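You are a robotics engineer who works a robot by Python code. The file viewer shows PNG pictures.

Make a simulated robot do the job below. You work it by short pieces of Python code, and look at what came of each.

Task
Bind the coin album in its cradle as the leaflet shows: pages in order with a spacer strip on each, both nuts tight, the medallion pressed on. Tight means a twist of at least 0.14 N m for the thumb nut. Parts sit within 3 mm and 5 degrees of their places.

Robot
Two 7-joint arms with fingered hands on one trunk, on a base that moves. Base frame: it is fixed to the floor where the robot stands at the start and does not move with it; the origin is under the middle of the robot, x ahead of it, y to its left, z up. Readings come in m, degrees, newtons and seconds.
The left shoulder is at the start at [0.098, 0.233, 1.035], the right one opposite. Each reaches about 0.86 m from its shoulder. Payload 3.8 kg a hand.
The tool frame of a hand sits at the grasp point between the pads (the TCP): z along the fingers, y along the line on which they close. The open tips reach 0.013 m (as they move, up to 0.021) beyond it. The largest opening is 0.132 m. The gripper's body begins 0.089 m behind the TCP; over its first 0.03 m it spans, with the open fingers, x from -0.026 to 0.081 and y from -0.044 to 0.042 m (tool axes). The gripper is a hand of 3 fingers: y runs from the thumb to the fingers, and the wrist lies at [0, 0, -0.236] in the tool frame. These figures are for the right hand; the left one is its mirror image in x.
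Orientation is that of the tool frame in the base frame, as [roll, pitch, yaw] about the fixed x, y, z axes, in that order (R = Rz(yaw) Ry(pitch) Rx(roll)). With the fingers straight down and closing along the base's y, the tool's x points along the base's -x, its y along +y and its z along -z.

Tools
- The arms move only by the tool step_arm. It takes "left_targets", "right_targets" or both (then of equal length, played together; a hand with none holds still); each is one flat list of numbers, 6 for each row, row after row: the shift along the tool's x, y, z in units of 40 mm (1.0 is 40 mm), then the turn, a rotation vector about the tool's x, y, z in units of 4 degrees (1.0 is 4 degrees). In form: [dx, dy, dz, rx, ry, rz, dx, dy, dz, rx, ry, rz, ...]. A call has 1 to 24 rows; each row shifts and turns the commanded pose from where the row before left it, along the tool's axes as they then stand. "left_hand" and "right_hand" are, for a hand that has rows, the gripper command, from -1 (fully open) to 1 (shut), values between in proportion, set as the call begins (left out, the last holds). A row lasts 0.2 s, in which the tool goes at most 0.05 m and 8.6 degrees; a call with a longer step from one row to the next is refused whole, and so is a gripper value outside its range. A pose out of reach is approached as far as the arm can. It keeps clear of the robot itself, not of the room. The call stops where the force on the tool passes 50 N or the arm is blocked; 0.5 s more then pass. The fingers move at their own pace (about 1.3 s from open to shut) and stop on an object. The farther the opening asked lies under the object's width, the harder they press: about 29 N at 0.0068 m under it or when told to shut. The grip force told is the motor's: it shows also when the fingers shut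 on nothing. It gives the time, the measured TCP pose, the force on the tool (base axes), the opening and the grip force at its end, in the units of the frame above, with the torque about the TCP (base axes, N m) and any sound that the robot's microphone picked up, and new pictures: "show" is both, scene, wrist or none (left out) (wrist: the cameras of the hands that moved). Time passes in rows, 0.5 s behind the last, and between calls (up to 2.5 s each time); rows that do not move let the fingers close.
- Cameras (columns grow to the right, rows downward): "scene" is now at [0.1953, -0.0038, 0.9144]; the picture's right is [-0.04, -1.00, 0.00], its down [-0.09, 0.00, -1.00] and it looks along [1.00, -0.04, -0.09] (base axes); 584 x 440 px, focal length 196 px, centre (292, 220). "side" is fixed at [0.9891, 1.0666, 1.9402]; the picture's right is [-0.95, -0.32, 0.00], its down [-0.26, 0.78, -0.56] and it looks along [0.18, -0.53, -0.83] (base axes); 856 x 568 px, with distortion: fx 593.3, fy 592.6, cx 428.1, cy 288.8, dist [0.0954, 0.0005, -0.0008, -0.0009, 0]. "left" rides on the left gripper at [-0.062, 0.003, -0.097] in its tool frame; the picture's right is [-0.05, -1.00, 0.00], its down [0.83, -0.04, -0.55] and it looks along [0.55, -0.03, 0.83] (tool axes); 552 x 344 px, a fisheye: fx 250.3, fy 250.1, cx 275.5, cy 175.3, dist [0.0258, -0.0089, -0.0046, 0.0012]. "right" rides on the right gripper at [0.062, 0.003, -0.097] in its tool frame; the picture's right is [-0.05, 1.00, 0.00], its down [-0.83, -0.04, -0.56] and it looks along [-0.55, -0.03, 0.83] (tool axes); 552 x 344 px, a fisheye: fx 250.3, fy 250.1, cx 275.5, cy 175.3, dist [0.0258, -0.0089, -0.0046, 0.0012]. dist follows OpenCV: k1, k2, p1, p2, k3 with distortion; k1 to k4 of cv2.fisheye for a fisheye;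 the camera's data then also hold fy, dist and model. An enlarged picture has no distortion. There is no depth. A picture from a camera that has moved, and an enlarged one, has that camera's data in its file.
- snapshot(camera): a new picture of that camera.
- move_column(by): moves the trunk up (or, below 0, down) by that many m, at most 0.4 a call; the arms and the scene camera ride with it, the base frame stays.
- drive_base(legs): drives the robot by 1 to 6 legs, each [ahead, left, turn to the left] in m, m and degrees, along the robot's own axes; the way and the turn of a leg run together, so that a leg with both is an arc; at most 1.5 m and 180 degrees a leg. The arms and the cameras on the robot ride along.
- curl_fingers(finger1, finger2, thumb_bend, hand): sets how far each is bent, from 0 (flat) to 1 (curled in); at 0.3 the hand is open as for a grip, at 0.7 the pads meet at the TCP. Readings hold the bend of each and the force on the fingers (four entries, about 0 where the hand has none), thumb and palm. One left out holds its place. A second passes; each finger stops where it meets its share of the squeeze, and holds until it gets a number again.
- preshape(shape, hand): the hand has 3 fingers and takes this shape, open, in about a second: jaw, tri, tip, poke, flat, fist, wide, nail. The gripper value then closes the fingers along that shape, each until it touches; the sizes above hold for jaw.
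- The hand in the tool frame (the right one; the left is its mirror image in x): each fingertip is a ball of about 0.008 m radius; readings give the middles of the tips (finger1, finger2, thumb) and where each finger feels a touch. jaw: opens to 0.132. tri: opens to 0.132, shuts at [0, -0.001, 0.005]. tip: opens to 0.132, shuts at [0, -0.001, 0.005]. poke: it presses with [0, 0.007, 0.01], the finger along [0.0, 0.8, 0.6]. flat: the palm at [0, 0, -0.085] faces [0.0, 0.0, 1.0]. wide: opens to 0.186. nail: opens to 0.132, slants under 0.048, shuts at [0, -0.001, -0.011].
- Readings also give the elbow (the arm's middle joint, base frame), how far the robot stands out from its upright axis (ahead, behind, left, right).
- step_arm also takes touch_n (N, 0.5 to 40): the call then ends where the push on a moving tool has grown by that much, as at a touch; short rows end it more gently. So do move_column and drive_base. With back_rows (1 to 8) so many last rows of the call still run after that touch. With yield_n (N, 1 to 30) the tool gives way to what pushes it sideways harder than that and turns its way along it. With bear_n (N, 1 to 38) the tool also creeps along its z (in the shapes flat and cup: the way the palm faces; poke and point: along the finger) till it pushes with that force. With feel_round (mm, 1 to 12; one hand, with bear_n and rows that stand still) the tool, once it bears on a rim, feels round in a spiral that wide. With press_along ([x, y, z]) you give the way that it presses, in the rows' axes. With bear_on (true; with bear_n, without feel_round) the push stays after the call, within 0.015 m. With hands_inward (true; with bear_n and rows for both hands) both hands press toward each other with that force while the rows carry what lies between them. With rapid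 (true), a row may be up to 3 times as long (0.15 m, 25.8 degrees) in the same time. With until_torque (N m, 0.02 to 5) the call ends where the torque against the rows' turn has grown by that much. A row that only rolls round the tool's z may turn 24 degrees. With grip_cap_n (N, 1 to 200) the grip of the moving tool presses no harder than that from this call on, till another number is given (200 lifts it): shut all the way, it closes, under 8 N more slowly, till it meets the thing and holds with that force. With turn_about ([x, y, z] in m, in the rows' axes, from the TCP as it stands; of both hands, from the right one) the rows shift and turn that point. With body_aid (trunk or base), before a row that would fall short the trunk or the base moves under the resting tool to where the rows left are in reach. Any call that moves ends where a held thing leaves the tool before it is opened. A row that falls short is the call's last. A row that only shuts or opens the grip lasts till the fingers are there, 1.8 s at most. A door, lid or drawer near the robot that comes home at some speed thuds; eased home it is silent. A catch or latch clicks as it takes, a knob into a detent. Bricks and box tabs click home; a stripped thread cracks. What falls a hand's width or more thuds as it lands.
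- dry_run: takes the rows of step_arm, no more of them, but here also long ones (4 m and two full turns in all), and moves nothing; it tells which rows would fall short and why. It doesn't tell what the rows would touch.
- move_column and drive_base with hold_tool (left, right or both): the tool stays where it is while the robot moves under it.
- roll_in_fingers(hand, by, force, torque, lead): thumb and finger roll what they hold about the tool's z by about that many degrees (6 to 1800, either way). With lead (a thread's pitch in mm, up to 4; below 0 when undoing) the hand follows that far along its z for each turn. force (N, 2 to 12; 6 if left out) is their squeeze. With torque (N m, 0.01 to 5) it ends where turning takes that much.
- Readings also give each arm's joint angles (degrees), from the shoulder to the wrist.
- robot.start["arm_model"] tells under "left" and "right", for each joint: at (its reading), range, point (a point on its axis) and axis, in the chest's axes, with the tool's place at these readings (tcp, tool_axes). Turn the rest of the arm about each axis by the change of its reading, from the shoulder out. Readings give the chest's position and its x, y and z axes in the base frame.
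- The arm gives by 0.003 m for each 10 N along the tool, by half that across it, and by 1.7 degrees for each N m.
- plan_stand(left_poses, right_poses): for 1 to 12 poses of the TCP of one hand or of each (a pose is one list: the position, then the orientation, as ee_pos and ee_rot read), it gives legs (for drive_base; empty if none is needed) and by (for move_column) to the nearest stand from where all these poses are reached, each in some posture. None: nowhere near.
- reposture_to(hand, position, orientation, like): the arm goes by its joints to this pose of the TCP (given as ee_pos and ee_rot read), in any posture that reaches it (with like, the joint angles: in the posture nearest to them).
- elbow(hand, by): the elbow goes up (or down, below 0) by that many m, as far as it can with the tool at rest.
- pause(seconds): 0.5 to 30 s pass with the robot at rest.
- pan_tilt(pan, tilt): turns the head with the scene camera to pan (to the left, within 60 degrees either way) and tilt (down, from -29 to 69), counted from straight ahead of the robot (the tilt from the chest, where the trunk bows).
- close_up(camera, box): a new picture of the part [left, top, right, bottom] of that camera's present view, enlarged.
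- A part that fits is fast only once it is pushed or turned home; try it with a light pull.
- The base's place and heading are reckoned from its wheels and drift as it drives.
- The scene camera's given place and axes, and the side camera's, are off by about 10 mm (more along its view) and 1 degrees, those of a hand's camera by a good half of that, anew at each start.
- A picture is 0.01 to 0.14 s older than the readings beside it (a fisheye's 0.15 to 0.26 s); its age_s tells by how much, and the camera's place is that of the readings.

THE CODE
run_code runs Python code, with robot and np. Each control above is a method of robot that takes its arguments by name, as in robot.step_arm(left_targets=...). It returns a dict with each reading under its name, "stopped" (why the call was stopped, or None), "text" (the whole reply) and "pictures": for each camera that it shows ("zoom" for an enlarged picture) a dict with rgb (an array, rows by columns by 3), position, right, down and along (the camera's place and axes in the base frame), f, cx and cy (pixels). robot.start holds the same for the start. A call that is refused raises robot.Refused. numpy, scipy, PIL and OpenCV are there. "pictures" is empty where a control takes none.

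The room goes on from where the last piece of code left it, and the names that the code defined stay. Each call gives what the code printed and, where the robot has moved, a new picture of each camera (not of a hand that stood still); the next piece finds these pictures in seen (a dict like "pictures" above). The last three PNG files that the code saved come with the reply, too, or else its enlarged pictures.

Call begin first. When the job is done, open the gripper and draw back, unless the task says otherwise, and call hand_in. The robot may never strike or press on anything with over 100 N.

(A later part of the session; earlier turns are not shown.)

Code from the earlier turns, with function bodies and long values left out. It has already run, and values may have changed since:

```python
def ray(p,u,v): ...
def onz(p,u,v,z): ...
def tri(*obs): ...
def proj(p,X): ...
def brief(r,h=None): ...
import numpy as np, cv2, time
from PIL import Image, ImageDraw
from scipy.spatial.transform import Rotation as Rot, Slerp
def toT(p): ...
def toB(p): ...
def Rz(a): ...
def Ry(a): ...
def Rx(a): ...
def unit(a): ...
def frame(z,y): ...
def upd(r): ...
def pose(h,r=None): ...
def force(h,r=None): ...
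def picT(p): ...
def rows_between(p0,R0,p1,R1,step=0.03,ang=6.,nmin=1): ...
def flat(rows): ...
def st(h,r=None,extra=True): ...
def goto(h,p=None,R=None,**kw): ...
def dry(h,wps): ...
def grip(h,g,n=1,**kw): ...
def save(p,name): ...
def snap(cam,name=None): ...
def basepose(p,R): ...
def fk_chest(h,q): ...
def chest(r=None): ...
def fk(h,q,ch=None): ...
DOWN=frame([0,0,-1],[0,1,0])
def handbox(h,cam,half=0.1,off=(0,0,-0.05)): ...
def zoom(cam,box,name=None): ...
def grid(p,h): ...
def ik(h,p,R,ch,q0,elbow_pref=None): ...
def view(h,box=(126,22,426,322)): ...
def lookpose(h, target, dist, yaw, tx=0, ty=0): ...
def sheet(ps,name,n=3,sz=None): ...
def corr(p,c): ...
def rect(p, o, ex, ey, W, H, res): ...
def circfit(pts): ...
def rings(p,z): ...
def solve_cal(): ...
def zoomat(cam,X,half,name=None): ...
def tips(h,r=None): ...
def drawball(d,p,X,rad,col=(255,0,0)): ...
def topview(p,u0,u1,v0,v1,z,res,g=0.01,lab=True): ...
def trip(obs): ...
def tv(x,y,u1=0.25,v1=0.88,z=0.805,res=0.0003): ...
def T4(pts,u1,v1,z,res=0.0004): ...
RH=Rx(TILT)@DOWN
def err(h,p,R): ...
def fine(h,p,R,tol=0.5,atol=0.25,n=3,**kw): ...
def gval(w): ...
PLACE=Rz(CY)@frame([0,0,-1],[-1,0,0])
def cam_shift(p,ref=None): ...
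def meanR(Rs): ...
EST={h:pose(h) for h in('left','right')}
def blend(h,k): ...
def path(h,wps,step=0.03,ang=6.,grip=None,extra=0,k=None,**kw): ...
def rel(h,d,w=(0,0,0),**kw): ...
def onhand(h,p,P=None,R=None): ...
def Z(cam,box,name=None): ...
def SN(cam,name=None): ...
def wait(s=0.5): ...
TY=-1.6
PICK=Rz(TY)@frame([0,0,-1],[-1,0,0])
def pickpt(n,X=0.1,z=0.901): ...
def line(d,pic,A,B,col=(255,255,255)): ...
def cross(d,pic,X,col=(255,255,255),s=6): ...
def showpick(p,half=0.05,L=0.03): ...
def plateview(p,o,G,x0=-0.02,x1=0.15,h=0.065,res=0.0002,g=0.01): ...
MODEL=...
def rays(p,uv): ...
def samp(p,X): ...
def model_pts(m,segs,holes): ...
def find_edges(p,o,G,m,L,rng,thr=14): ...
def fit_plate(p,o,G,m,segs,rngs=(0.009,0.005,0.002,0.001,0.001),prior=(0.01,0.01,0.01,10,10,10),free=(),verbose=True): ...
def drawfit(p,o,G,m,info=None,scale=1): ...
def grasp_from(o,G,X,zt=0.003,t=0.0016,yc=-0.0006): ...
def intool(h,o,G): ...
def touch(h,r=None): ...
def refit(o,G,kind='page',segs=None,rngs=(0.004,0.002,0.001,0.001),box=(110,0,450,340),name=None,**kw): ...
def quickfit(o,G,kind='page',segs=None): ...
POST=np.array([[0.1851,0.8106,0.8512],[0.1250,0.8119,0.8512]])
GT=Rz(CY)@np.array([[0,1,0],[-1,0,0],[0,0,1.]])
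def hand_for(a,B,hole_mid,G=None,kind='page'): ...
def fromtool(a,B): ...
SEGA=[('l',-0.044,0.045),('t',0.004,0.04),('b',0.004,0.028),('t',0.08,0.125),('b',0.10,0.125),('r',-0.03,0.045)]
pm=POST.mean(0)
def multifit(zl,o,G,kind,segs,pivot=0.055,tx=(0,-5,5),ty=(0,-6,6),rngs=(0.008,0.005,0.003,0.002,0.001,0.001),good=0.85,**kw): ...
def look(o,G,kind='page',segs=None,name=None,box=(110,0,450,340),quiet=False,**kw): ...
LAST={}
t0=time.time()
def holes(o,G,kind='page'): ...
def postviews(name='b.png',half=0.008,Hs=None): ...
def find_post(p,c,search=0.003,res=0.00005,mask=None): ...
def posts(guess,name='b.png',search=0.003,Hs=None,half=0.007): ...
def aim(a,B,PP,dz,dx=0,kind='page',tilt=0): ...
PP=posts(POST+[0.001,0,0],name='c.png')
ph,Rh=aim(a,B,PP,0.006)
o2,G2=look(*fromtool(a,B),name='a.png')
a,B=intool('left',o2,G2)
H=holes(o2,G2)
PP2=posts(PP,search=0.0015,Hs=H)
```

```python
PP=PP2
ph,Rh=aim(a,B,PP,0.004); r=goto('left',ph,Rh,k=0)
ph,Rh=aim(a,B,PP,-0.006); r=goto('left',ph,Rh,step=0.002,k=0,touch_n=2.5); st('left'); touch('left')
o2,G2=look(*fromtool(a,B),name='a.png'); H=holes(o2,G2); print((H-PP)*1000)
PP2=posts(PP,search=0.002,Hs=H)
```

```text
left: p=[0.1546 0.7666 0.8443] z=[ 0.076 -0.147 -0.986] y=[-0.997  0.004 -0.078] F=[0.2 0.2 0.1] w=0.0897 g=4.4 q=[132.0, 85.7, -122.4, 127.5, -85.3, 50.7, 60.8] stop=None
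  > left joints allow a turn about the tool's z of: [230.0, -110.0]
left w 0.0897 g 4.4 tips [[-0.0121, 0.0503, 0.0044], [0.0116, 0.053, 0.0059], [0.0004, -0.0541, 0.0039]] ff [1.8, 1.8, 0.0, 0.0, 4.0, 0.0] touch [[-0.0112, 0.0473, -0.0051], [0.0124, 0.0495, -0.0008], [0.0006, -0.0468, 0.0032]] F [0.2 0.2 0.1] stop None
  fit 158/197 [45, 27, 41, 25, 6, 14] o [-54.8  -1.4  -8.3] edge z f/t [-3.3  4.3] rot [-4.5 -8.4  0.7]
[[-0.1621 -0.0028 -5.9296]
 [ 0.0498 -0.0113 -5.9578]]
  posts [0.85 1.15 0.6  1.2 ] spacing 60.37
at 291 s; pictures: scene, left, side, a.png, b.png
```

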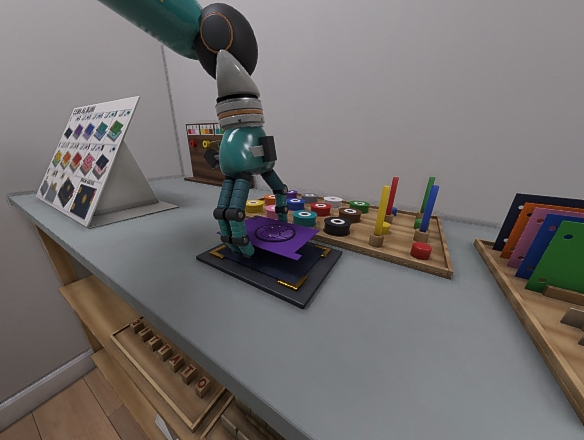

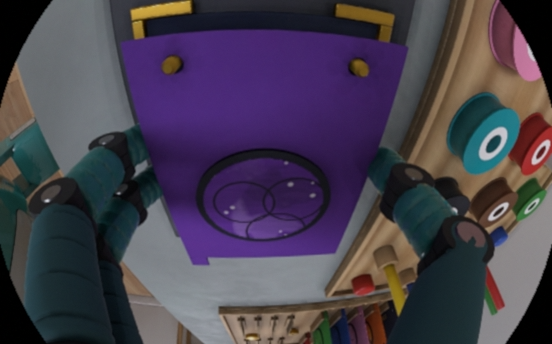

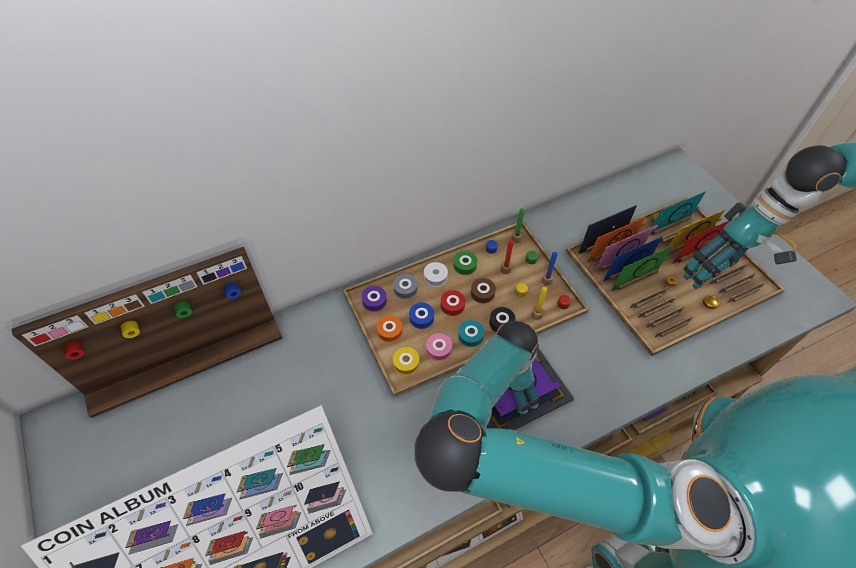

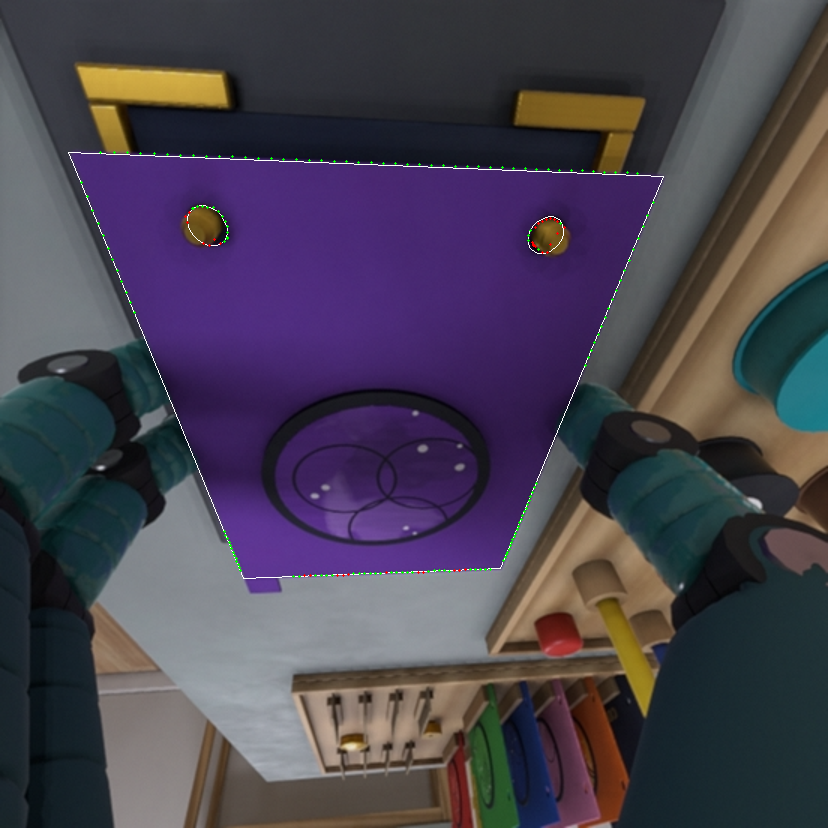

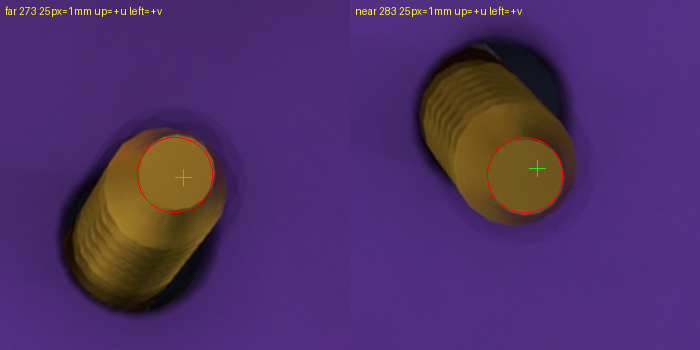

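```python
print(tips('left'))
r=rel('left',[0,0.0004,-0.0125],step=0.003,k=0,touch_n=2.5); st('left'); print(tips('left'))
r=grip('left',gval(0.118),3,grip_cap_n=4.5); st('left')
r=rel('left',[0,0,0.03],step=0.01); 
r=goto('left',[0.155,0.775,0.90],PLACE); r=wait(0.5); st('left')
z=Z('left',[150,0,410,260],'a.png')
z=zoomat('scene',[0.155,0.77,0.82],0.07,'b.png')
```

```text
[[0.105  0.7781 0.8343]
 [0.1021 0.7545 0.8361]
 [0.2089 0.7654 0.8447]]
left: p=[0.1528 0.7678 0.831 ] z=[ 0.078 -0.147 -0.986] y=[-0.997  0.002 -0.079] F=[ 0.9 -1.1 -0.3] w=0.0889 g=4.6 q=[130.1, 85.0, -122.8, 127.3, -87.2, 49.1, 61.6] stop=None
  > left joints allow a turn about the tool's z of: [230.0, -110.0]
[[0.1032 0.7793 0.8209]
 [0.1003 0.7556 0.8227]
 [0.207  0.7668 0.8315]]
left: p=[0.1529 0.7679 0.831 ] z=[ 0.076 -0.148 -0.986] y=[-0.997  0.002 -0.078] F=[ 0.4 -0.7  0.4] w=0.1168 g=0.1 q=[130.1, 85.0, -122.8, 127.3, -87.3, 49.1, 61.7] stop=None
  > left joints allow a turn about the tool's z of: [230.0, -110.0]
left: p=[0.1539 0.7757 0.8986] z=[-0.002  0.002 -1.   ] y=[-1.     0.026  0.002] F=[-0.5  0.2 -0.3] w=0.1169 g=0.0 q=[137.8, 82.7, -118.4, 124.2, -76.2, 66.3, 58.7] stop=None
at 296 s; pictures: scene, left, side, a.png, b.png
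```

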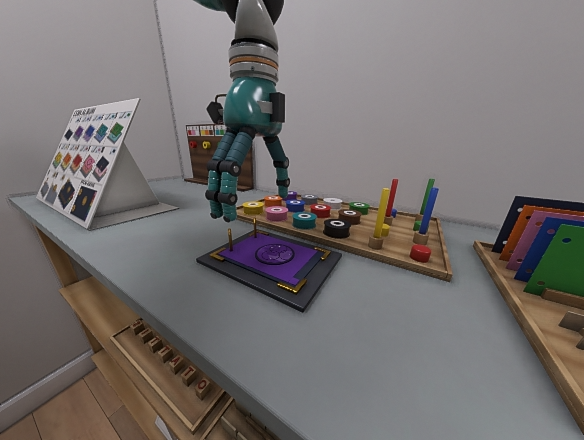

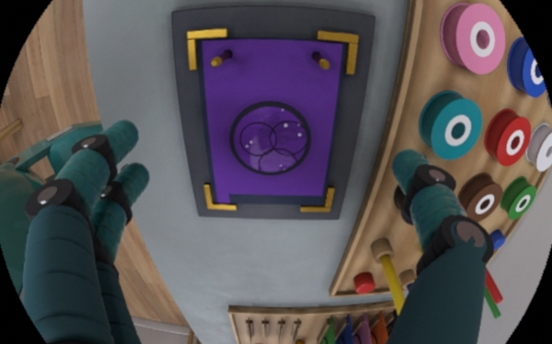

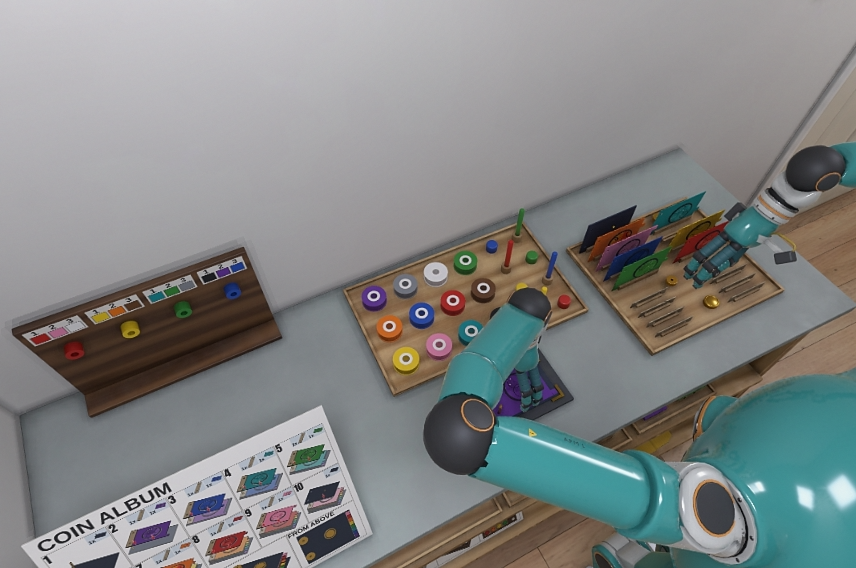

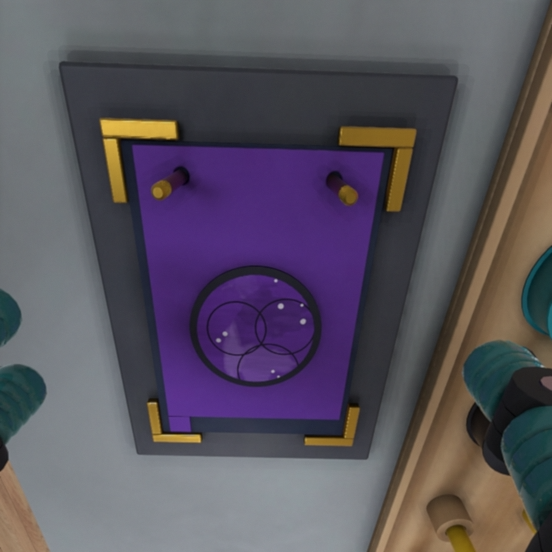

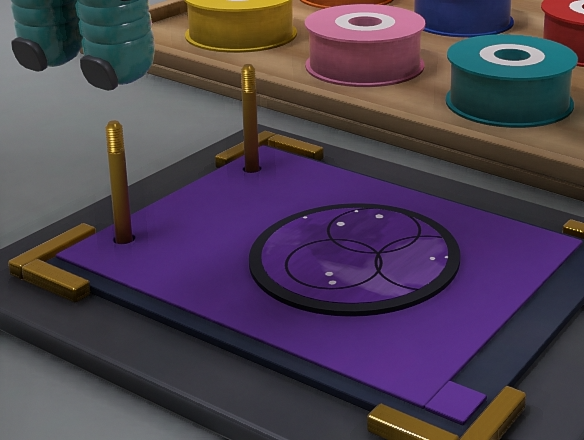

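```python
eU=Rz(TY)@[1,0,0]
SP={}
for i in range(4):
    SP['L%d'%(i+1)]=np.array([0.1148,0.3716,0.8235])+eU*0.0283*i
    SP['R%d'%(i+1)]=np.array([0.1099,0.1712,0.8235])+eU*0.0281*i
r=goto('left',[0.15,0.80,0.97],PLACE,step=0.02)
p=SP['L1']
r=path('right',[([0.13,0.38,0.99],Rz(45)@DOWN),(p+[0,0,0.06],PICK)],grip=gval(0.010)); st('right')
r=goto('right',p+[0,0,0.02],PICK,step=0.01); r=wait(0.5); st('right'); print(err('right',*EST['right']))
im,pic=showpick(p,0.06,0.048); im.resize((828,828),Image.BICUBIC).save('a.png')
r=upd(robot.pan_tilt(pan=-20,tilt=25)); z=zoomat('scene',p,0.05,'b.png')
```

```text
right: p=[0.114  0.3718 0.8834] z=[-0.    -0.003 -1.   ] y=[-1.     0.028  0.   ] F=[-0.1 -1.2 -0.3] w=0.009 g=0.1 q=[118.4, 71.3, -92.1, 130.8, 96.5, -74.3, -95.4] stop=None
  > right joints allow a turn about the tool's z of: [270.0, -70.0]
right: p=[0.1156 0.3713 0.8433] z=[-0.    -0.002 -1.   ] y=[-1.    0.03  0.  ] F=[ 0.6 -0.1  0.9] w=0.009 g=0.1 q=[113.9, 68.8, -95.3, 130.1, 89.8, -70.6, -93.5] stop=None
(array([ 0.6806, -0.2285, -0.152 ]), array([-0.076 ,  0.0022, -0.088 ]))
at 305 s; pictures: scene, right, left, side, a.png, b.png
```

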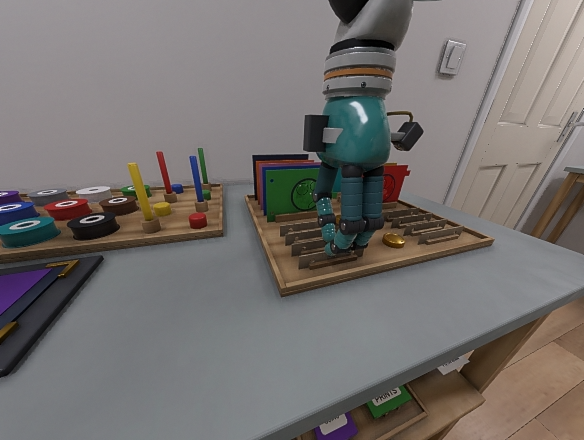

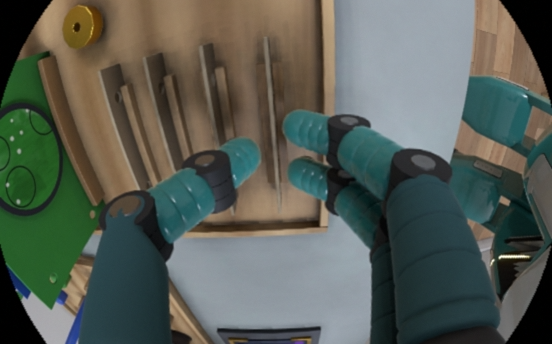

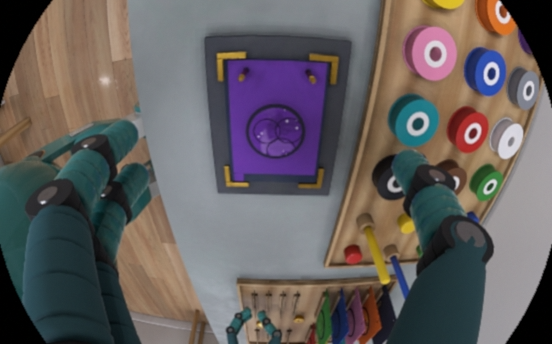

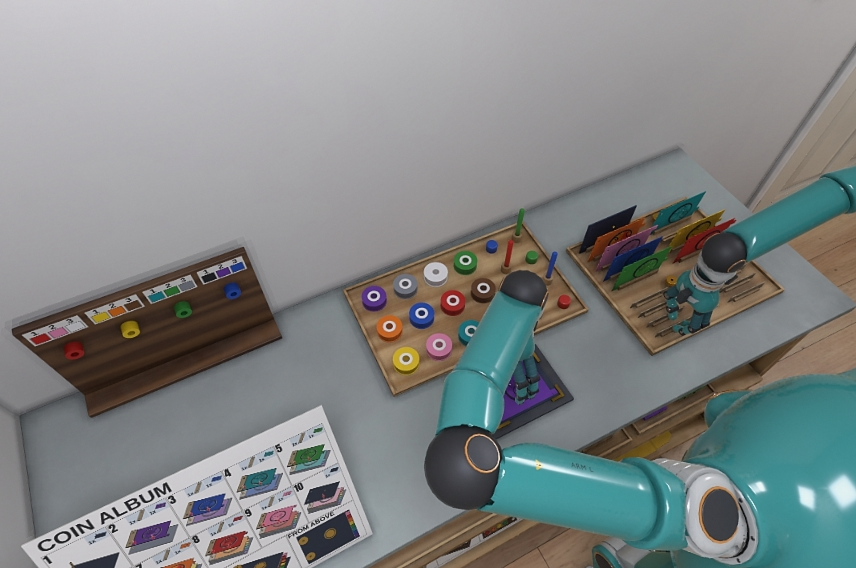

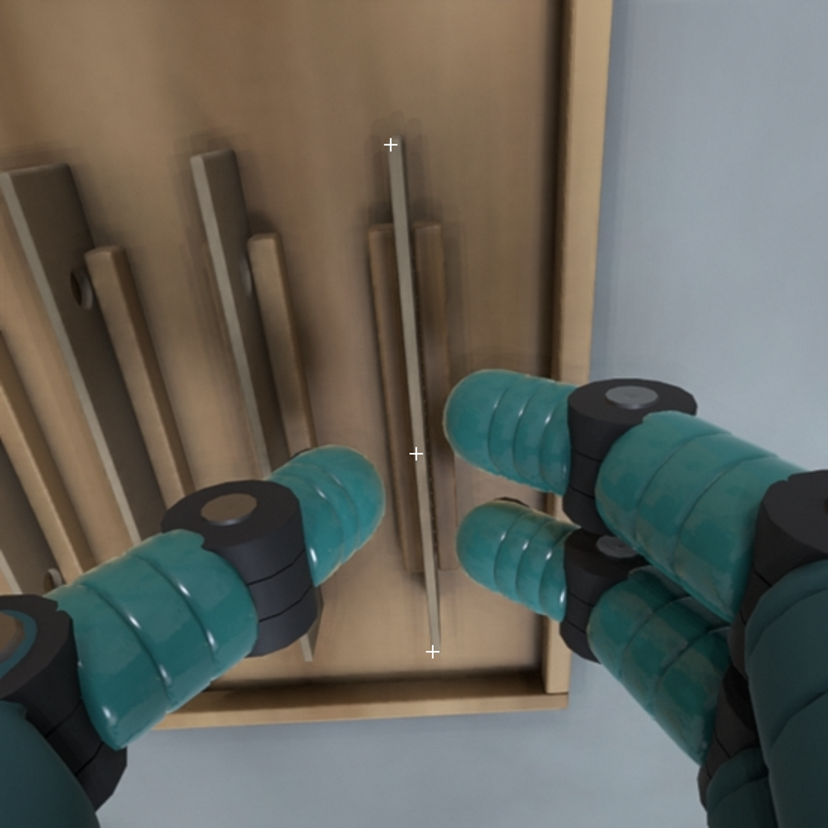

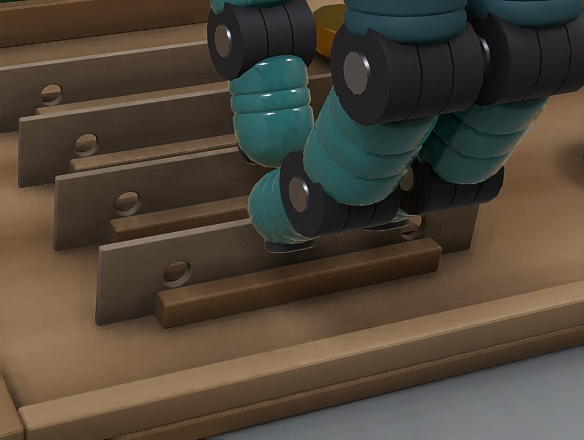

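```python
p=SP['L1']+[-0.0006,-0.0006,0]
r=goto('right',p+[0,0,0.010],PICK,step=0.006,grip=gval(0.008),k=0)
r=goto('right',p+[0,0,0.001],PICK,step=0.003,touch_n=3,k=0); st('right'); touch('right')
z1=zoomat('scene',p,0.035)
r=grip('right',1,2,grip_cap_n=10); touch('right')
z2=zoomat('scene',p,0.035)
r=rel('right',[0,0,0.02],step=0.005); touch('right')
z3=zoomat('scene',p+[0,0,0.015],0.045); sheet([z1,z2,z3],'a.png')
```

```text
right: p=[0.1144 0.3708 0.8241] z=[-0.    -0.003 -1.   ] y=[-1.    0.03  0.  ] F=[-0.6  0.3  0.1] w=0.0077 g=0.2 q=[113.4, 68.8, -95.5, 130.6, 87.9, -70.3, -92.5] stop=None
  > right joints allow a turn about the tool's z of: [260.0, -80.0]
right w 0.0077 g 0.2 tips [[0.0122, 0.0128, 0.0056], [-0.0121, 0.0135, 0.0059], [-0.0001, -0.0133, 0.004]] ff [0.0, 0.0, 0.0, 0.0, 0.0, 0.0] touch None F [-0.6  0.3  0.1] stop None
right w 0.0001 g 10.1 tips [[0.0128, 0.0073, 0.0054], [-0.0121, 0.0064, 0.0054], [-0.0003, -0.007, 0.0045]] ff [5.7, 5.9, 0.1, 0.0, 7.7, 0.0] touch [[0.0108, 0.004, 0.0067], [-0.0121, 0.0032, 0.0087], [-0.0003, -0.0007, 0.0039]] F [-2.5 -0.7  3.8] stop None
right w 0.0001 g 10.1 tips [[0.0128, 0.0073, 0.0054], [-0.0121, 0.0064, 0.0054], [-0.0003, -0.007, 0.0045]] ff [4.5, 4.4, 0.1, 0.1, 8.8, 0.1] touch [[0.0111, 0.0012, 0.0048], [-0.0121, 0.0015, 0.0053], [-0.0001, -0.0008, 0.005]] F [-0.2 -0.2  0.9] stop None
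at 309 s; pictures: scene, right, side, a.png
```

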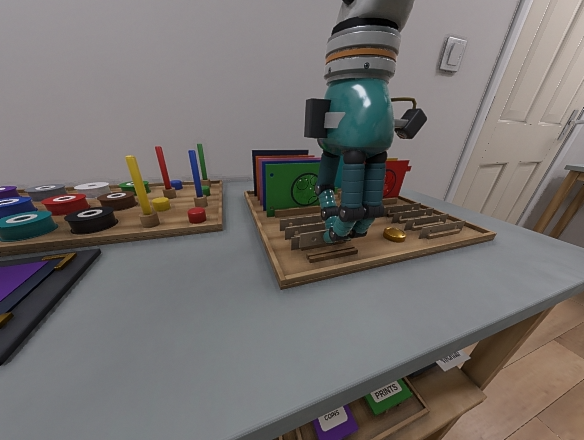

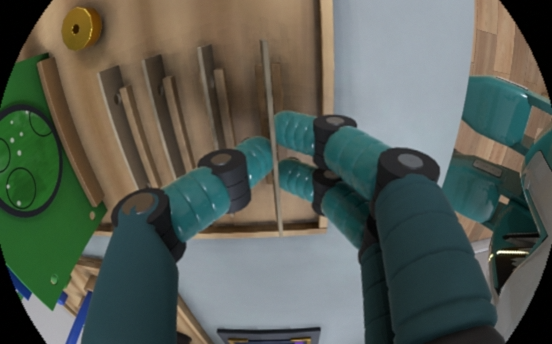

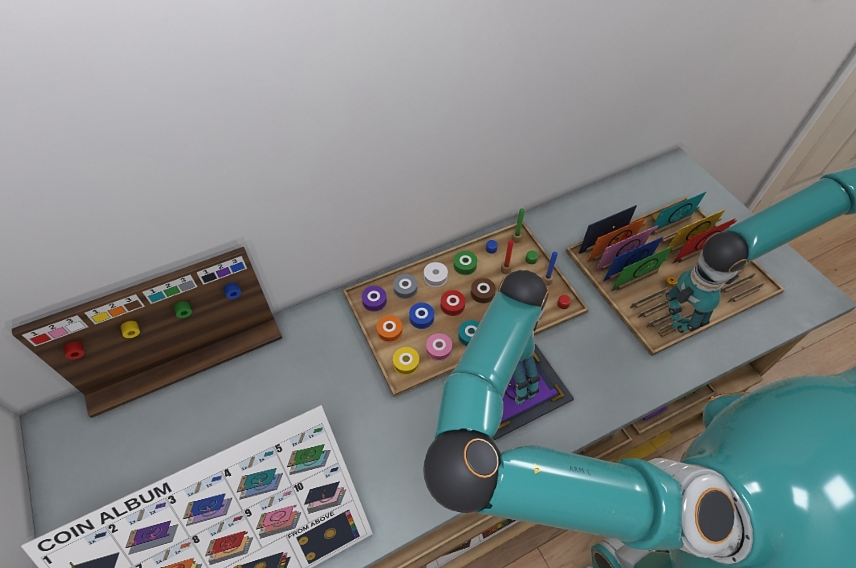

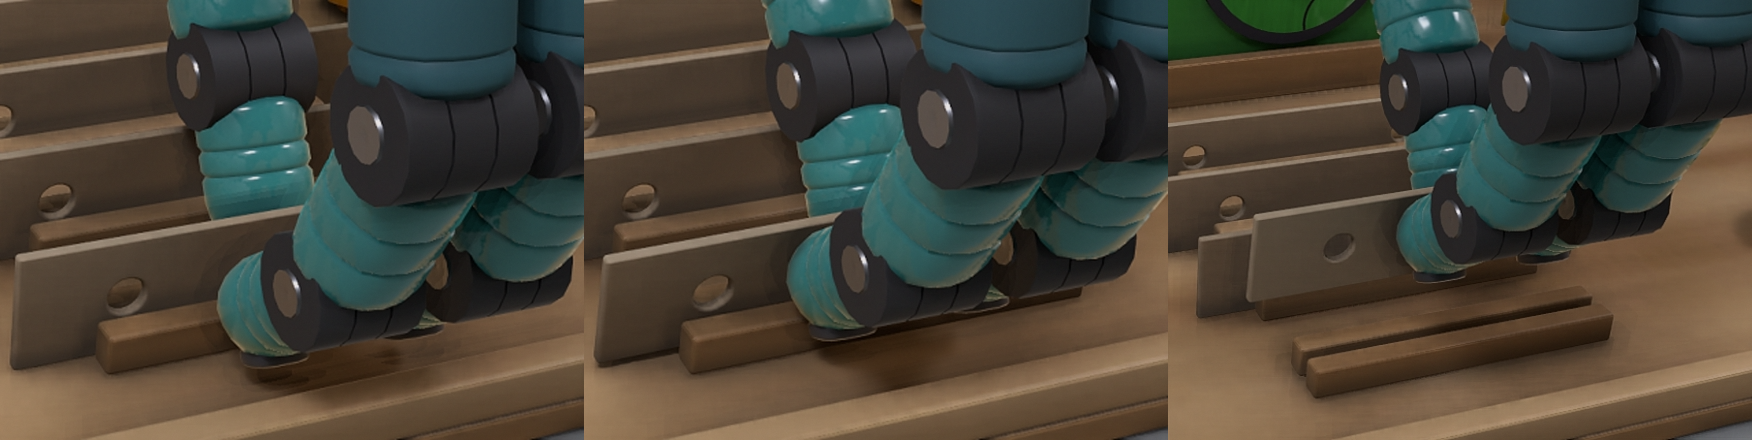

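```python
PRS=np.array([0.13,0.55,1.01])
r=rel('right',[0,0,0.10],step=0.02)
r=path('right',[([0.13,0.42,1.0],Rz(45)@DOWN),(PRS,RH)],step=0.02,ang=5); touch('right')
def strip_guess():
    P,R=EST['right']; G=np.stack([-R[:,2],-R[:,0],R[:,1]],1); return P+R@[0,0.001,0.020],G
os_,Gs=strip_guess()
pl,Rl=grasp_from(os_,Gs,0.010,zt=0.0048,t=0.002)
print(dry('left',[([0.14,0.72,1.02],Rx(-30)@PLACE),(pl-0.05*Rl[:,2],Rl),(pl,Rl)])['text'])
r=path('left',[([0.14,0.72,1.02],Rx(-30)@PLACE),(pl-0.05*Rl[:,2],Rl)],grip=gval(0.12),step=0.02,ang=5); st('left'); r=wait(0.5); print(r['left_elbow'])
zl=Z('left',[160,10,400,250]); plateview(zl,os_,Gs,-0.02,0.04,0.06,0.00015).save('a.png')
r=upd(robot.pan_tilt(pan=5,tilt=5))
```

```text
right w 0.0001 g 10.3 tips [[0.0128, 0.0073, 0.0054], [-0.0129, 0.0075, 0.0048], [-0.0003, -0.007, 0.0045]] ff [4.6, 4.6, 0.0, 0.0, 9.3, 0.0] touch [[0.0125, 0.0018, 0.0043], [-0.0121, 0.0019, 0.0049], [-0.0003, -0.0001, 0.0039]] F [0.4 0.5 0.5] stop None
every row is in reach
left fingertips at the last pose, as now bent (base frame): [[0.767, 0.437, 0.992], [0.758, 0.428, 1.013], [0.859, 0.338, 1.002]]
left: p=[0.1296 0.6015 1.0278] z=[-0.002 -0.866 -0.5  ] y=[-1.     0.001  0.002] F=[ 0.6 -0.5 -0.1] w=0.1195 g=0.2 q=[128.7, 93.3, -104.2, 129.0, -20.7, 33.1, 20.2] stop=None
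  > left joints allow a turn about the tool's z of: [240.0, -180.0]
[1.0231, 0.8535, 1.2167]
at 320 s; pictures: scene, right, left, side, a.png
```

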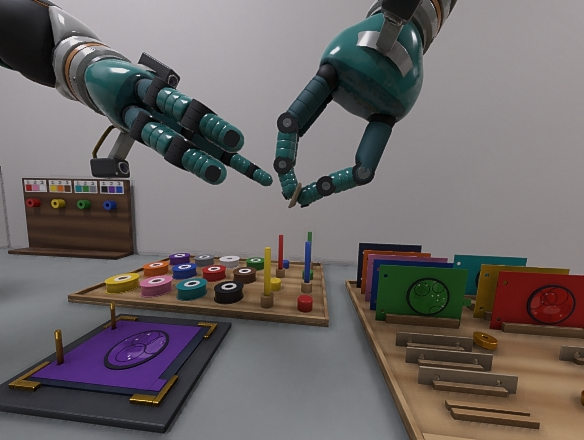

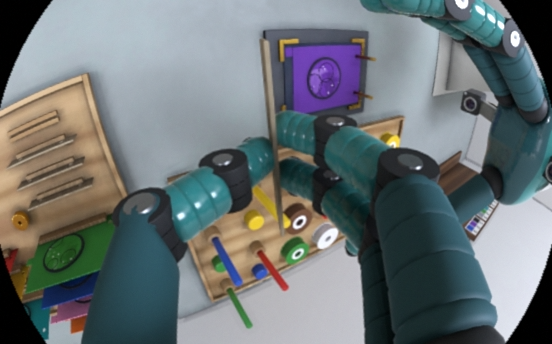

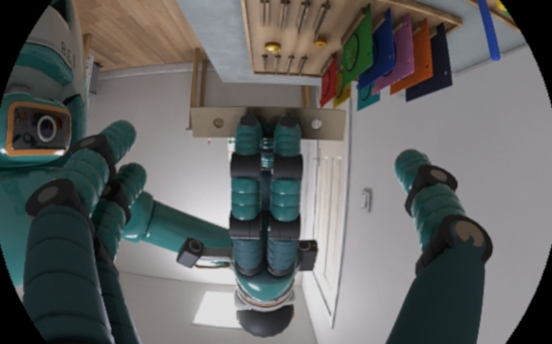

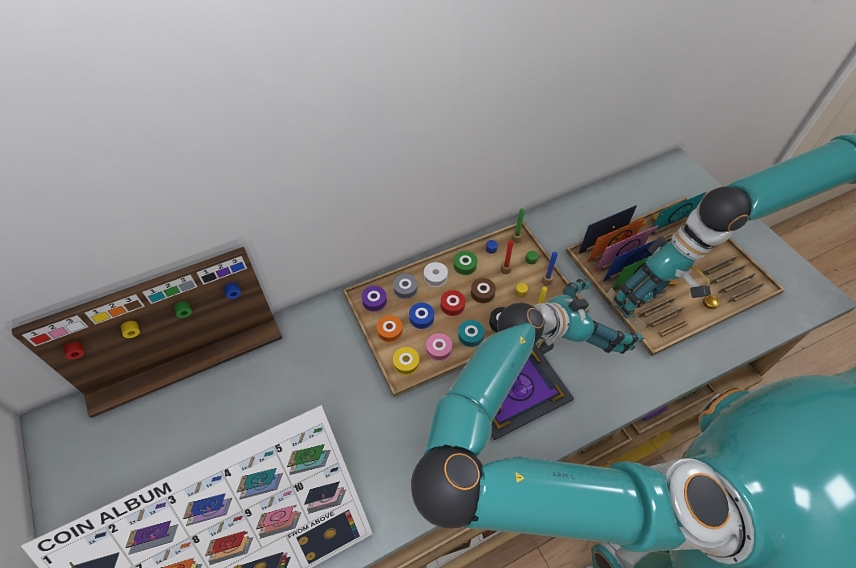

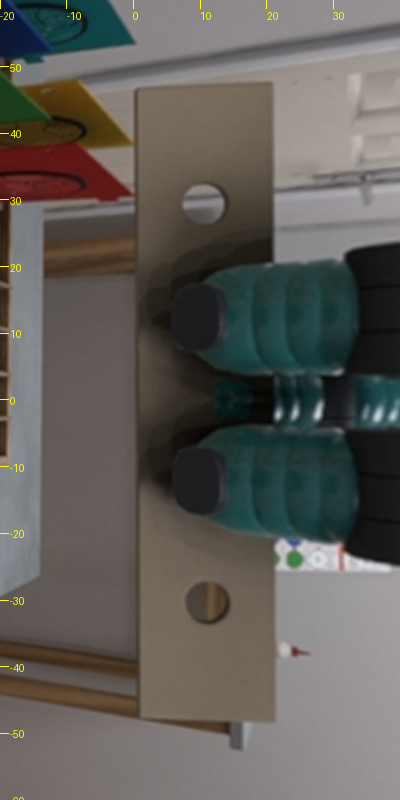

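```python
MODEL['strip'].update(W=0.0198,H=0.0957)
SEGS=[('l',-0.045,0.046),('r',-0.045,-0.024),('r',0.025,0.046),('t',0.002,0.019),('b',0.002,0.019)]
SEGS2=[('l',-0.045,0.046),('r',-0.045,0.046),('t',0.002,0.019),('b',0.002,0.019)]
SK=dict(kind='strip',pivot=0.01,tx=(0,),ty=(0,-8,8),rngs=(0.004,0.003,0.002,0.001,0.001),box=(140,0,410,270),prior=(0.01,0.01,0.01,5,3,5))
os_,Gs=look(os_,Gs,segs=SEGS,name='a.png',**SK)
pl,Rl=grasp_from(os_,Gs,0.010,zt=0.0048,t=0.002,yc=-0.0003)
r=goto('left',pl-0.015*Rl[:,2],Rl,step=0.012,k=0); r=wait(0.5)
os_,Gs=look(os_,Gs,segs=SEGS,**SK)
for i in range(2):
    pl,Rl=grasp_from(os_,Gs,0.010,zt=0.0048,t=0.002,yc=-0.0003)
    r=goto('left',pl,Rl,step=0.006,k=0,grip=gval(0.106) if i else None); r=wait(0.5)
    os_,Gs=look(os_,Gs,segs=SEGS,name='a.png',**SK)
touch('left')
z=zoomat('scene',os_,0.035,'b.png'); z=Z('right',[150,0,420,270],'c.png')
```

```text
fit 102/134 [25, 22, 9, 7, 24, 15] o [-8.7  0.1 54.4] edge z f/t [55.2 54.1] rot [ 0.6  5.1 -0.5]
  fit 127/134 [44, 22, 9, 9, 22, 21] o [-10.9  -0.6  18.6] edge z f/t [19.5 19.5] rot [-0.   0.6  0. ]
  fit 114/134 [41, 22, 9, 9, 19, 14] o [-10.8  -1.3   4.4] edge z f/t [5.2 5.4] rot [-0.1  0.2 -0. ]
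  fit 110/134 [41, 22, 7, 9, 16, 15] o [-10.   -0.2   4.1] edge z f/t [5.  5.3] rot [-0.1 -0.2 -0. ]
left w 0.1074 g 0.2 tips [[-0.0118, 0.0606, 0.0071], [0.0117, 0.059, 0.0057], [-0.0004, -0.0626, 0.0048]] ff [0.0, 0.1, 0.0, 0.0, 0.0, 0.0] touch None F [0.1 0.  0.1] stop None
at 324 s; pictures: scene, left, side, a.png, b.png, c.png
```

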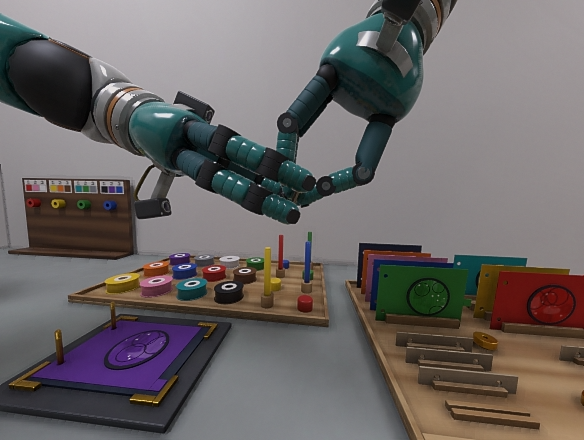

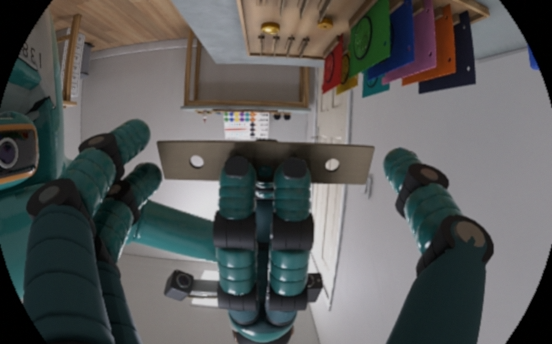

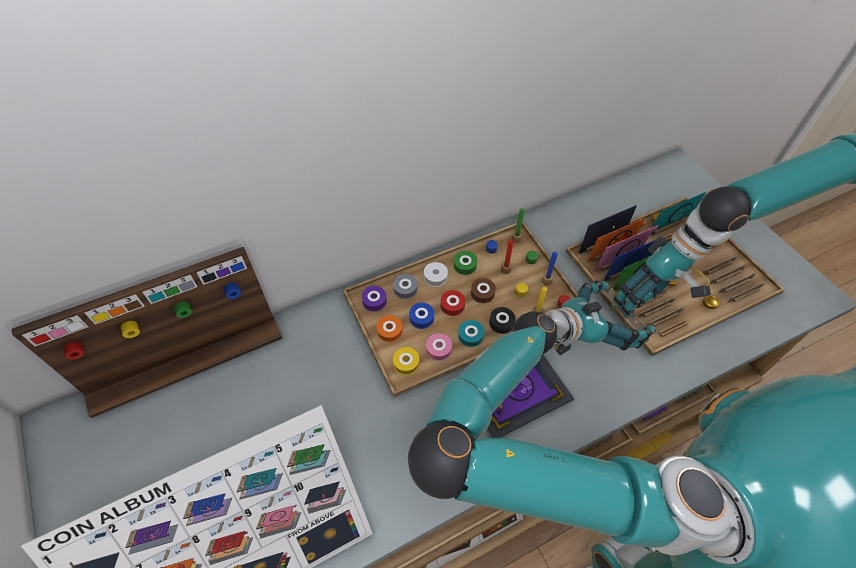

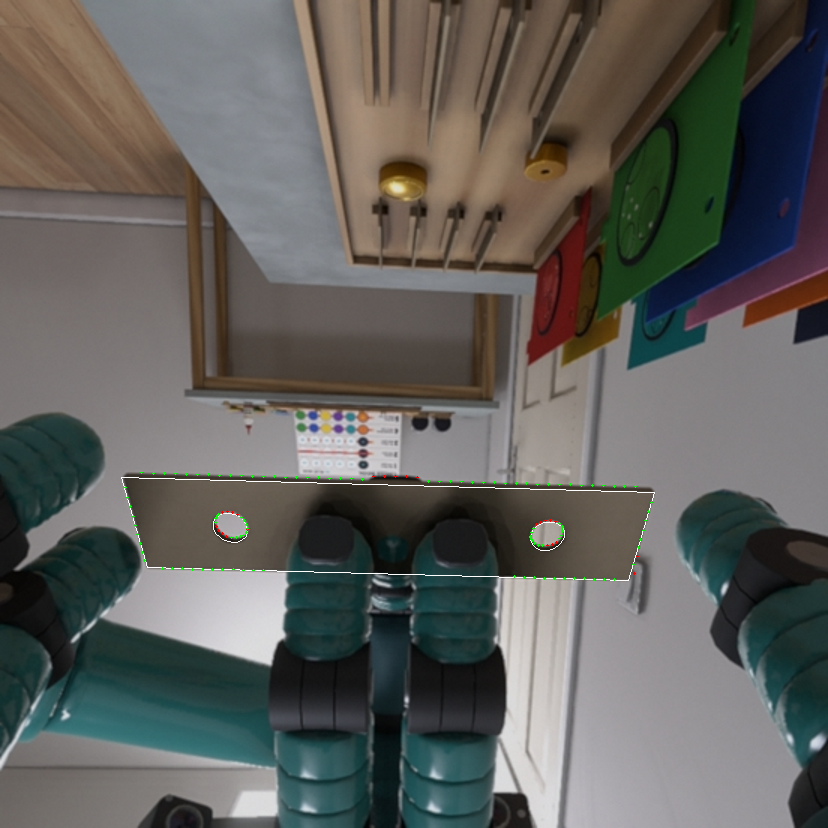

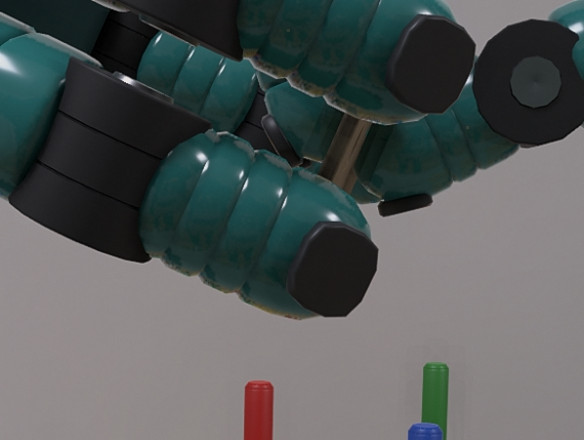

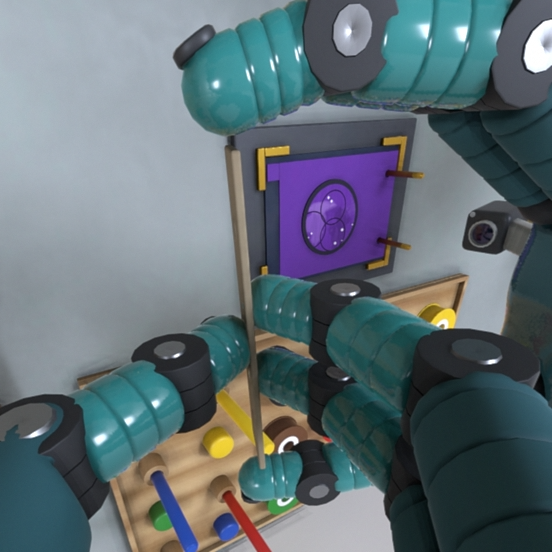

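```python
r=rel('left',-0.0006*EST['left'][1][:,2],k=0,grip=gval(0.0995),extra=1); touch('left')
r=grip('left',1,1,grip_cap_n=3); touch('left')
os_,Gs=look(os_,Gs,segs=SEGS,name='a.png',**SK)
ff=r['left_finger forces']
if ff[4]>1 and ff[0]>0.4 and ff[1]>0.4:
    r=grip('right',gval(0.007),1); touch('left'); os_,Gs=look(os_,Gs,segs=SEGS,name='a.png',**SK)
    r=wait(2); touch('left'); os_,Gs=look(os_,Gs,segs=SEGS,name='a.png',**SK)
z=Z('right',[150,0,420,270],'c.png')
```

```text
left w 0.0998 g 0.0 tips [[-0.0124, 0.0569, 0.0058], [0.0109, 0.057, 0.005], [-0.0005, -0.0584, 0.005]] ff [0.0, 0.0, 0.0, 0.1, 0.1, 0.0] touch None F [ 0.2 -0.9  0. ] stop None
left w 0.094 g 2.9 tips [[-0.0115, 0.0548, 0.0061], [0.0113, 0.055, 0.0053], [0.0002, -0.0565, 0.0038]] ff [0.6, 1.7, 0.0, 0.1, 1.4, 0.1] touch [[-0.0079, 0.0485, 0.0053], [0.0112, 0.0479, 0.0048], [0.0007, -0.0485, 0.0045]] F [-0.4  0.1  0.4] stop None
  fit 109/134 [41, 22, 5, 9, 18, 14] o [-9.7 -0.6  4.4] edge z f/t [5.2 5.8] rot [-0.4 -0.4 -0.3]
left w 0.0921 g 3.3 tips [[-0.0113, 0.0536, 0.0048], [0.0111, 0.0535, 0.0053], [0.0002, -0.0565, 0.0038]] ff [0.6, 1.6, 0.0, 0.0, 2.3, 0.1] touch [[-0.0073, 0.0477, 0.0055], [0.0112, 0.0469, 0.0045], [0.0001, -0.0484, 0.0038]] F [-0.1 -0.3 -0.5] stop None
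  fit 113/134 [45, 22, 3, 8, 19, 16] o [-9.6 -1.4  4.3] edge z f/t [4.8 5.7] rot [-0.5  0.5 -0.8]
left w 0.0921 g 3.0 tips [[-0.0113, 0.0536, 0.0048], [0.0111, 0.0535, 0.0053], [0.0002, -0.0565, 0.0038]] ff [0.6, 1.7, 0.0, 0.0, 2.3, 0.0] touch [[-0.0079, 0.0476, 0.005], [0.0109, 0.0473, 0.0056], [0.0001, -0.0481, 0.0038]] F [-0.2 -0.2  0.2] stop None
  fit 114/134 [45, 22, 4, 8, 20, 15] o [-9.6 -1.4  4.3] edge z f/t [4.8 5.7] rot [-0.5  0.5 -0.8]
at 329 s; pictures: scene, right, left, side, a.png, c.png
```

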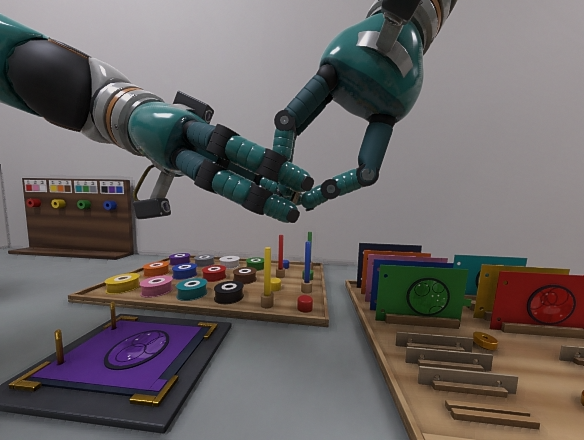

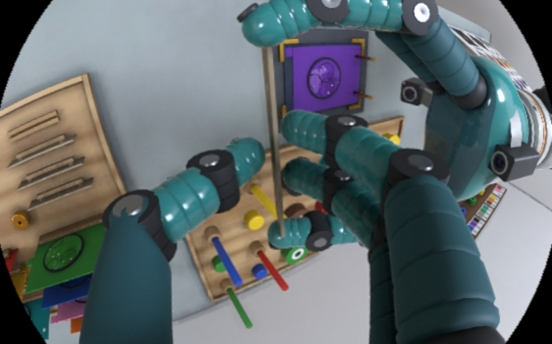

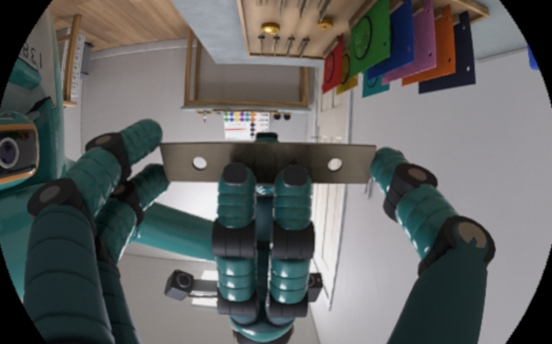

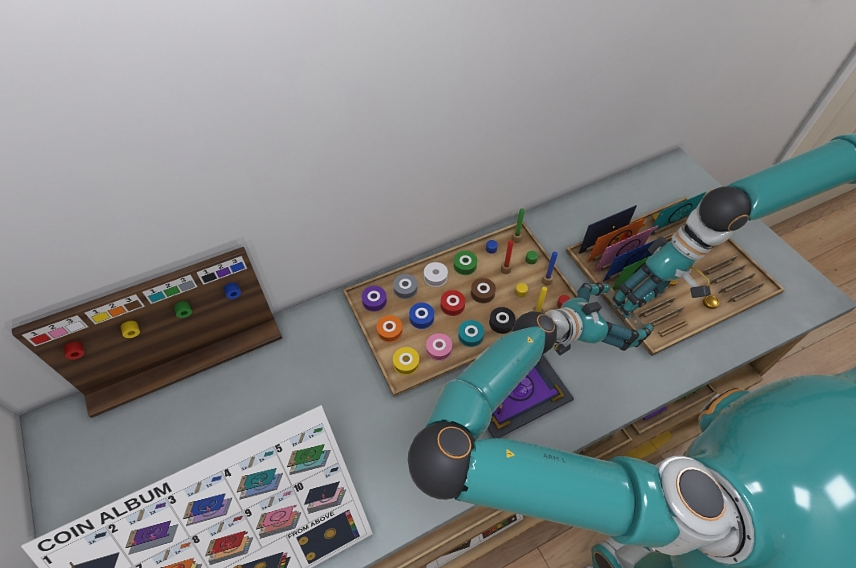

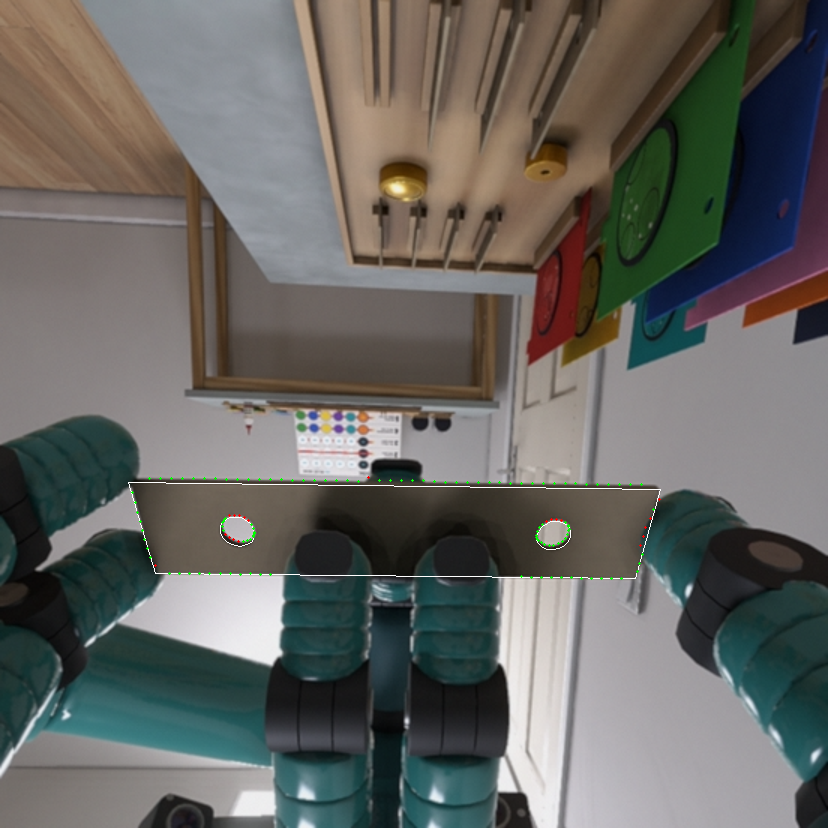

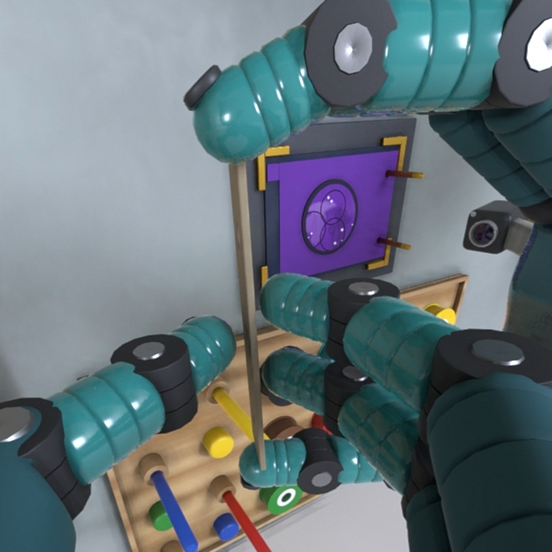

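```python
r=grip('right',gval(0.016),1); r=rel('right',-0.03*EST['right'][1][:,2],step=0.008); r=rel('right',[0,-0.09,0.0])
os_,Gs=look(os_,Gs,segs=SEGS2,**SK); a,B=intool('left',os_,Gs); touch('left')
ph,Rh=aim(a,B,POST+[0.0007,0.0008,0],0.012,0.016,'strip')
r=path('left',[([0.145,0.68,0.96],Rx(-30)@PLACE),(ph+[0,0,0.03],Rh)],step=0.015,ang=4); st('left'); touch('left')
os_,Gs=look(*fromtool(a,B),segs=SEGS2,name='a.png',**SK); a,B=intool('left',os_,Gs)
ph,Rh=aim(a,B,POST+[0.0007,0.0008,0],0.012,0.010,'strip')
r=goto('left',ph,Rh,step=0.008,ang=2); r=wait(0.5)
os_,Gs=look(*fromtool(a,B),segs=SEGS2,name='a.png',**SK); a,B=intool('left',os_,Gs)
PP=posts(POST+[0.0007,0.0008,0])
```

```text
fit 138/158 [46, 46, 3, 8, 20, 15] o [-9.6 -1.4  4.3] edge z f/t [4.7 5.6] rot [-0.5  0.5 -0.8]
left w 0.0921 g 3.6 tips [[-0.0113, 0.0536, 0.0048], [0.0111, 0.0535, 0.0053], [0.0002, -0.0565, 0.0038]] ff [0.7, 1.6, 0.0, 0.0, 2.3, 0.0] touch [[-0.0078, 0.0485, 0.0055], [0.011, 0.0462, 0.0047], [-0.0002, -0.0478, 0.0042]] F [-0.8 -0.2  0.2] stop None
left: p=[0.1526 0.798  0.8978] z=[ 0.009  0.012 -1.   ] y=[-0.999  0.033 -0.009] F=[-0.5 -0.2  0.4] w=0.0917 g=2.9 q=[141.4, 85.8, -122.6, 124.6, -76.9, 66.5, 55.3] stop=None
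  > left joints allow a turn about the tool's z of: [220.0, -120.0]
left w 0.0917 g 2.9 tips [[-0.0113, 0.0536, 0.0048], [0.0111, 0.0535, 0.0053], [0.0002, -0.0565, 0.0038]] ff [0.6, 1.6, 0.0, 0.0, 2.2, 0.0] touch [[-0.0082, 0.0482, 0.0045], [0.011, 0.0471, 0.0055], [0.0002, -0.0481, 0.0043]] F [-0.5 -0.2  0.4] stop None
  fit 134/158 [46, 44, 3, 8, 15, 18] o [-9.4 -1.3  4.8] edge z f/t [4.9 6.2] rot [-0.8  1.7 -0.7]
  fit 137/158 [44, 45, 4, 8, 18, 18] o [-9.5 -1.3  4.7] edge z f/t [4.9 5.9] rot [-0.6  2.  -0.9]
  posts [1.1 0.1 0.8 0. ] spacing 60.41
at 338 s; pictures: scene, right, left, side, a.png, b.png
```

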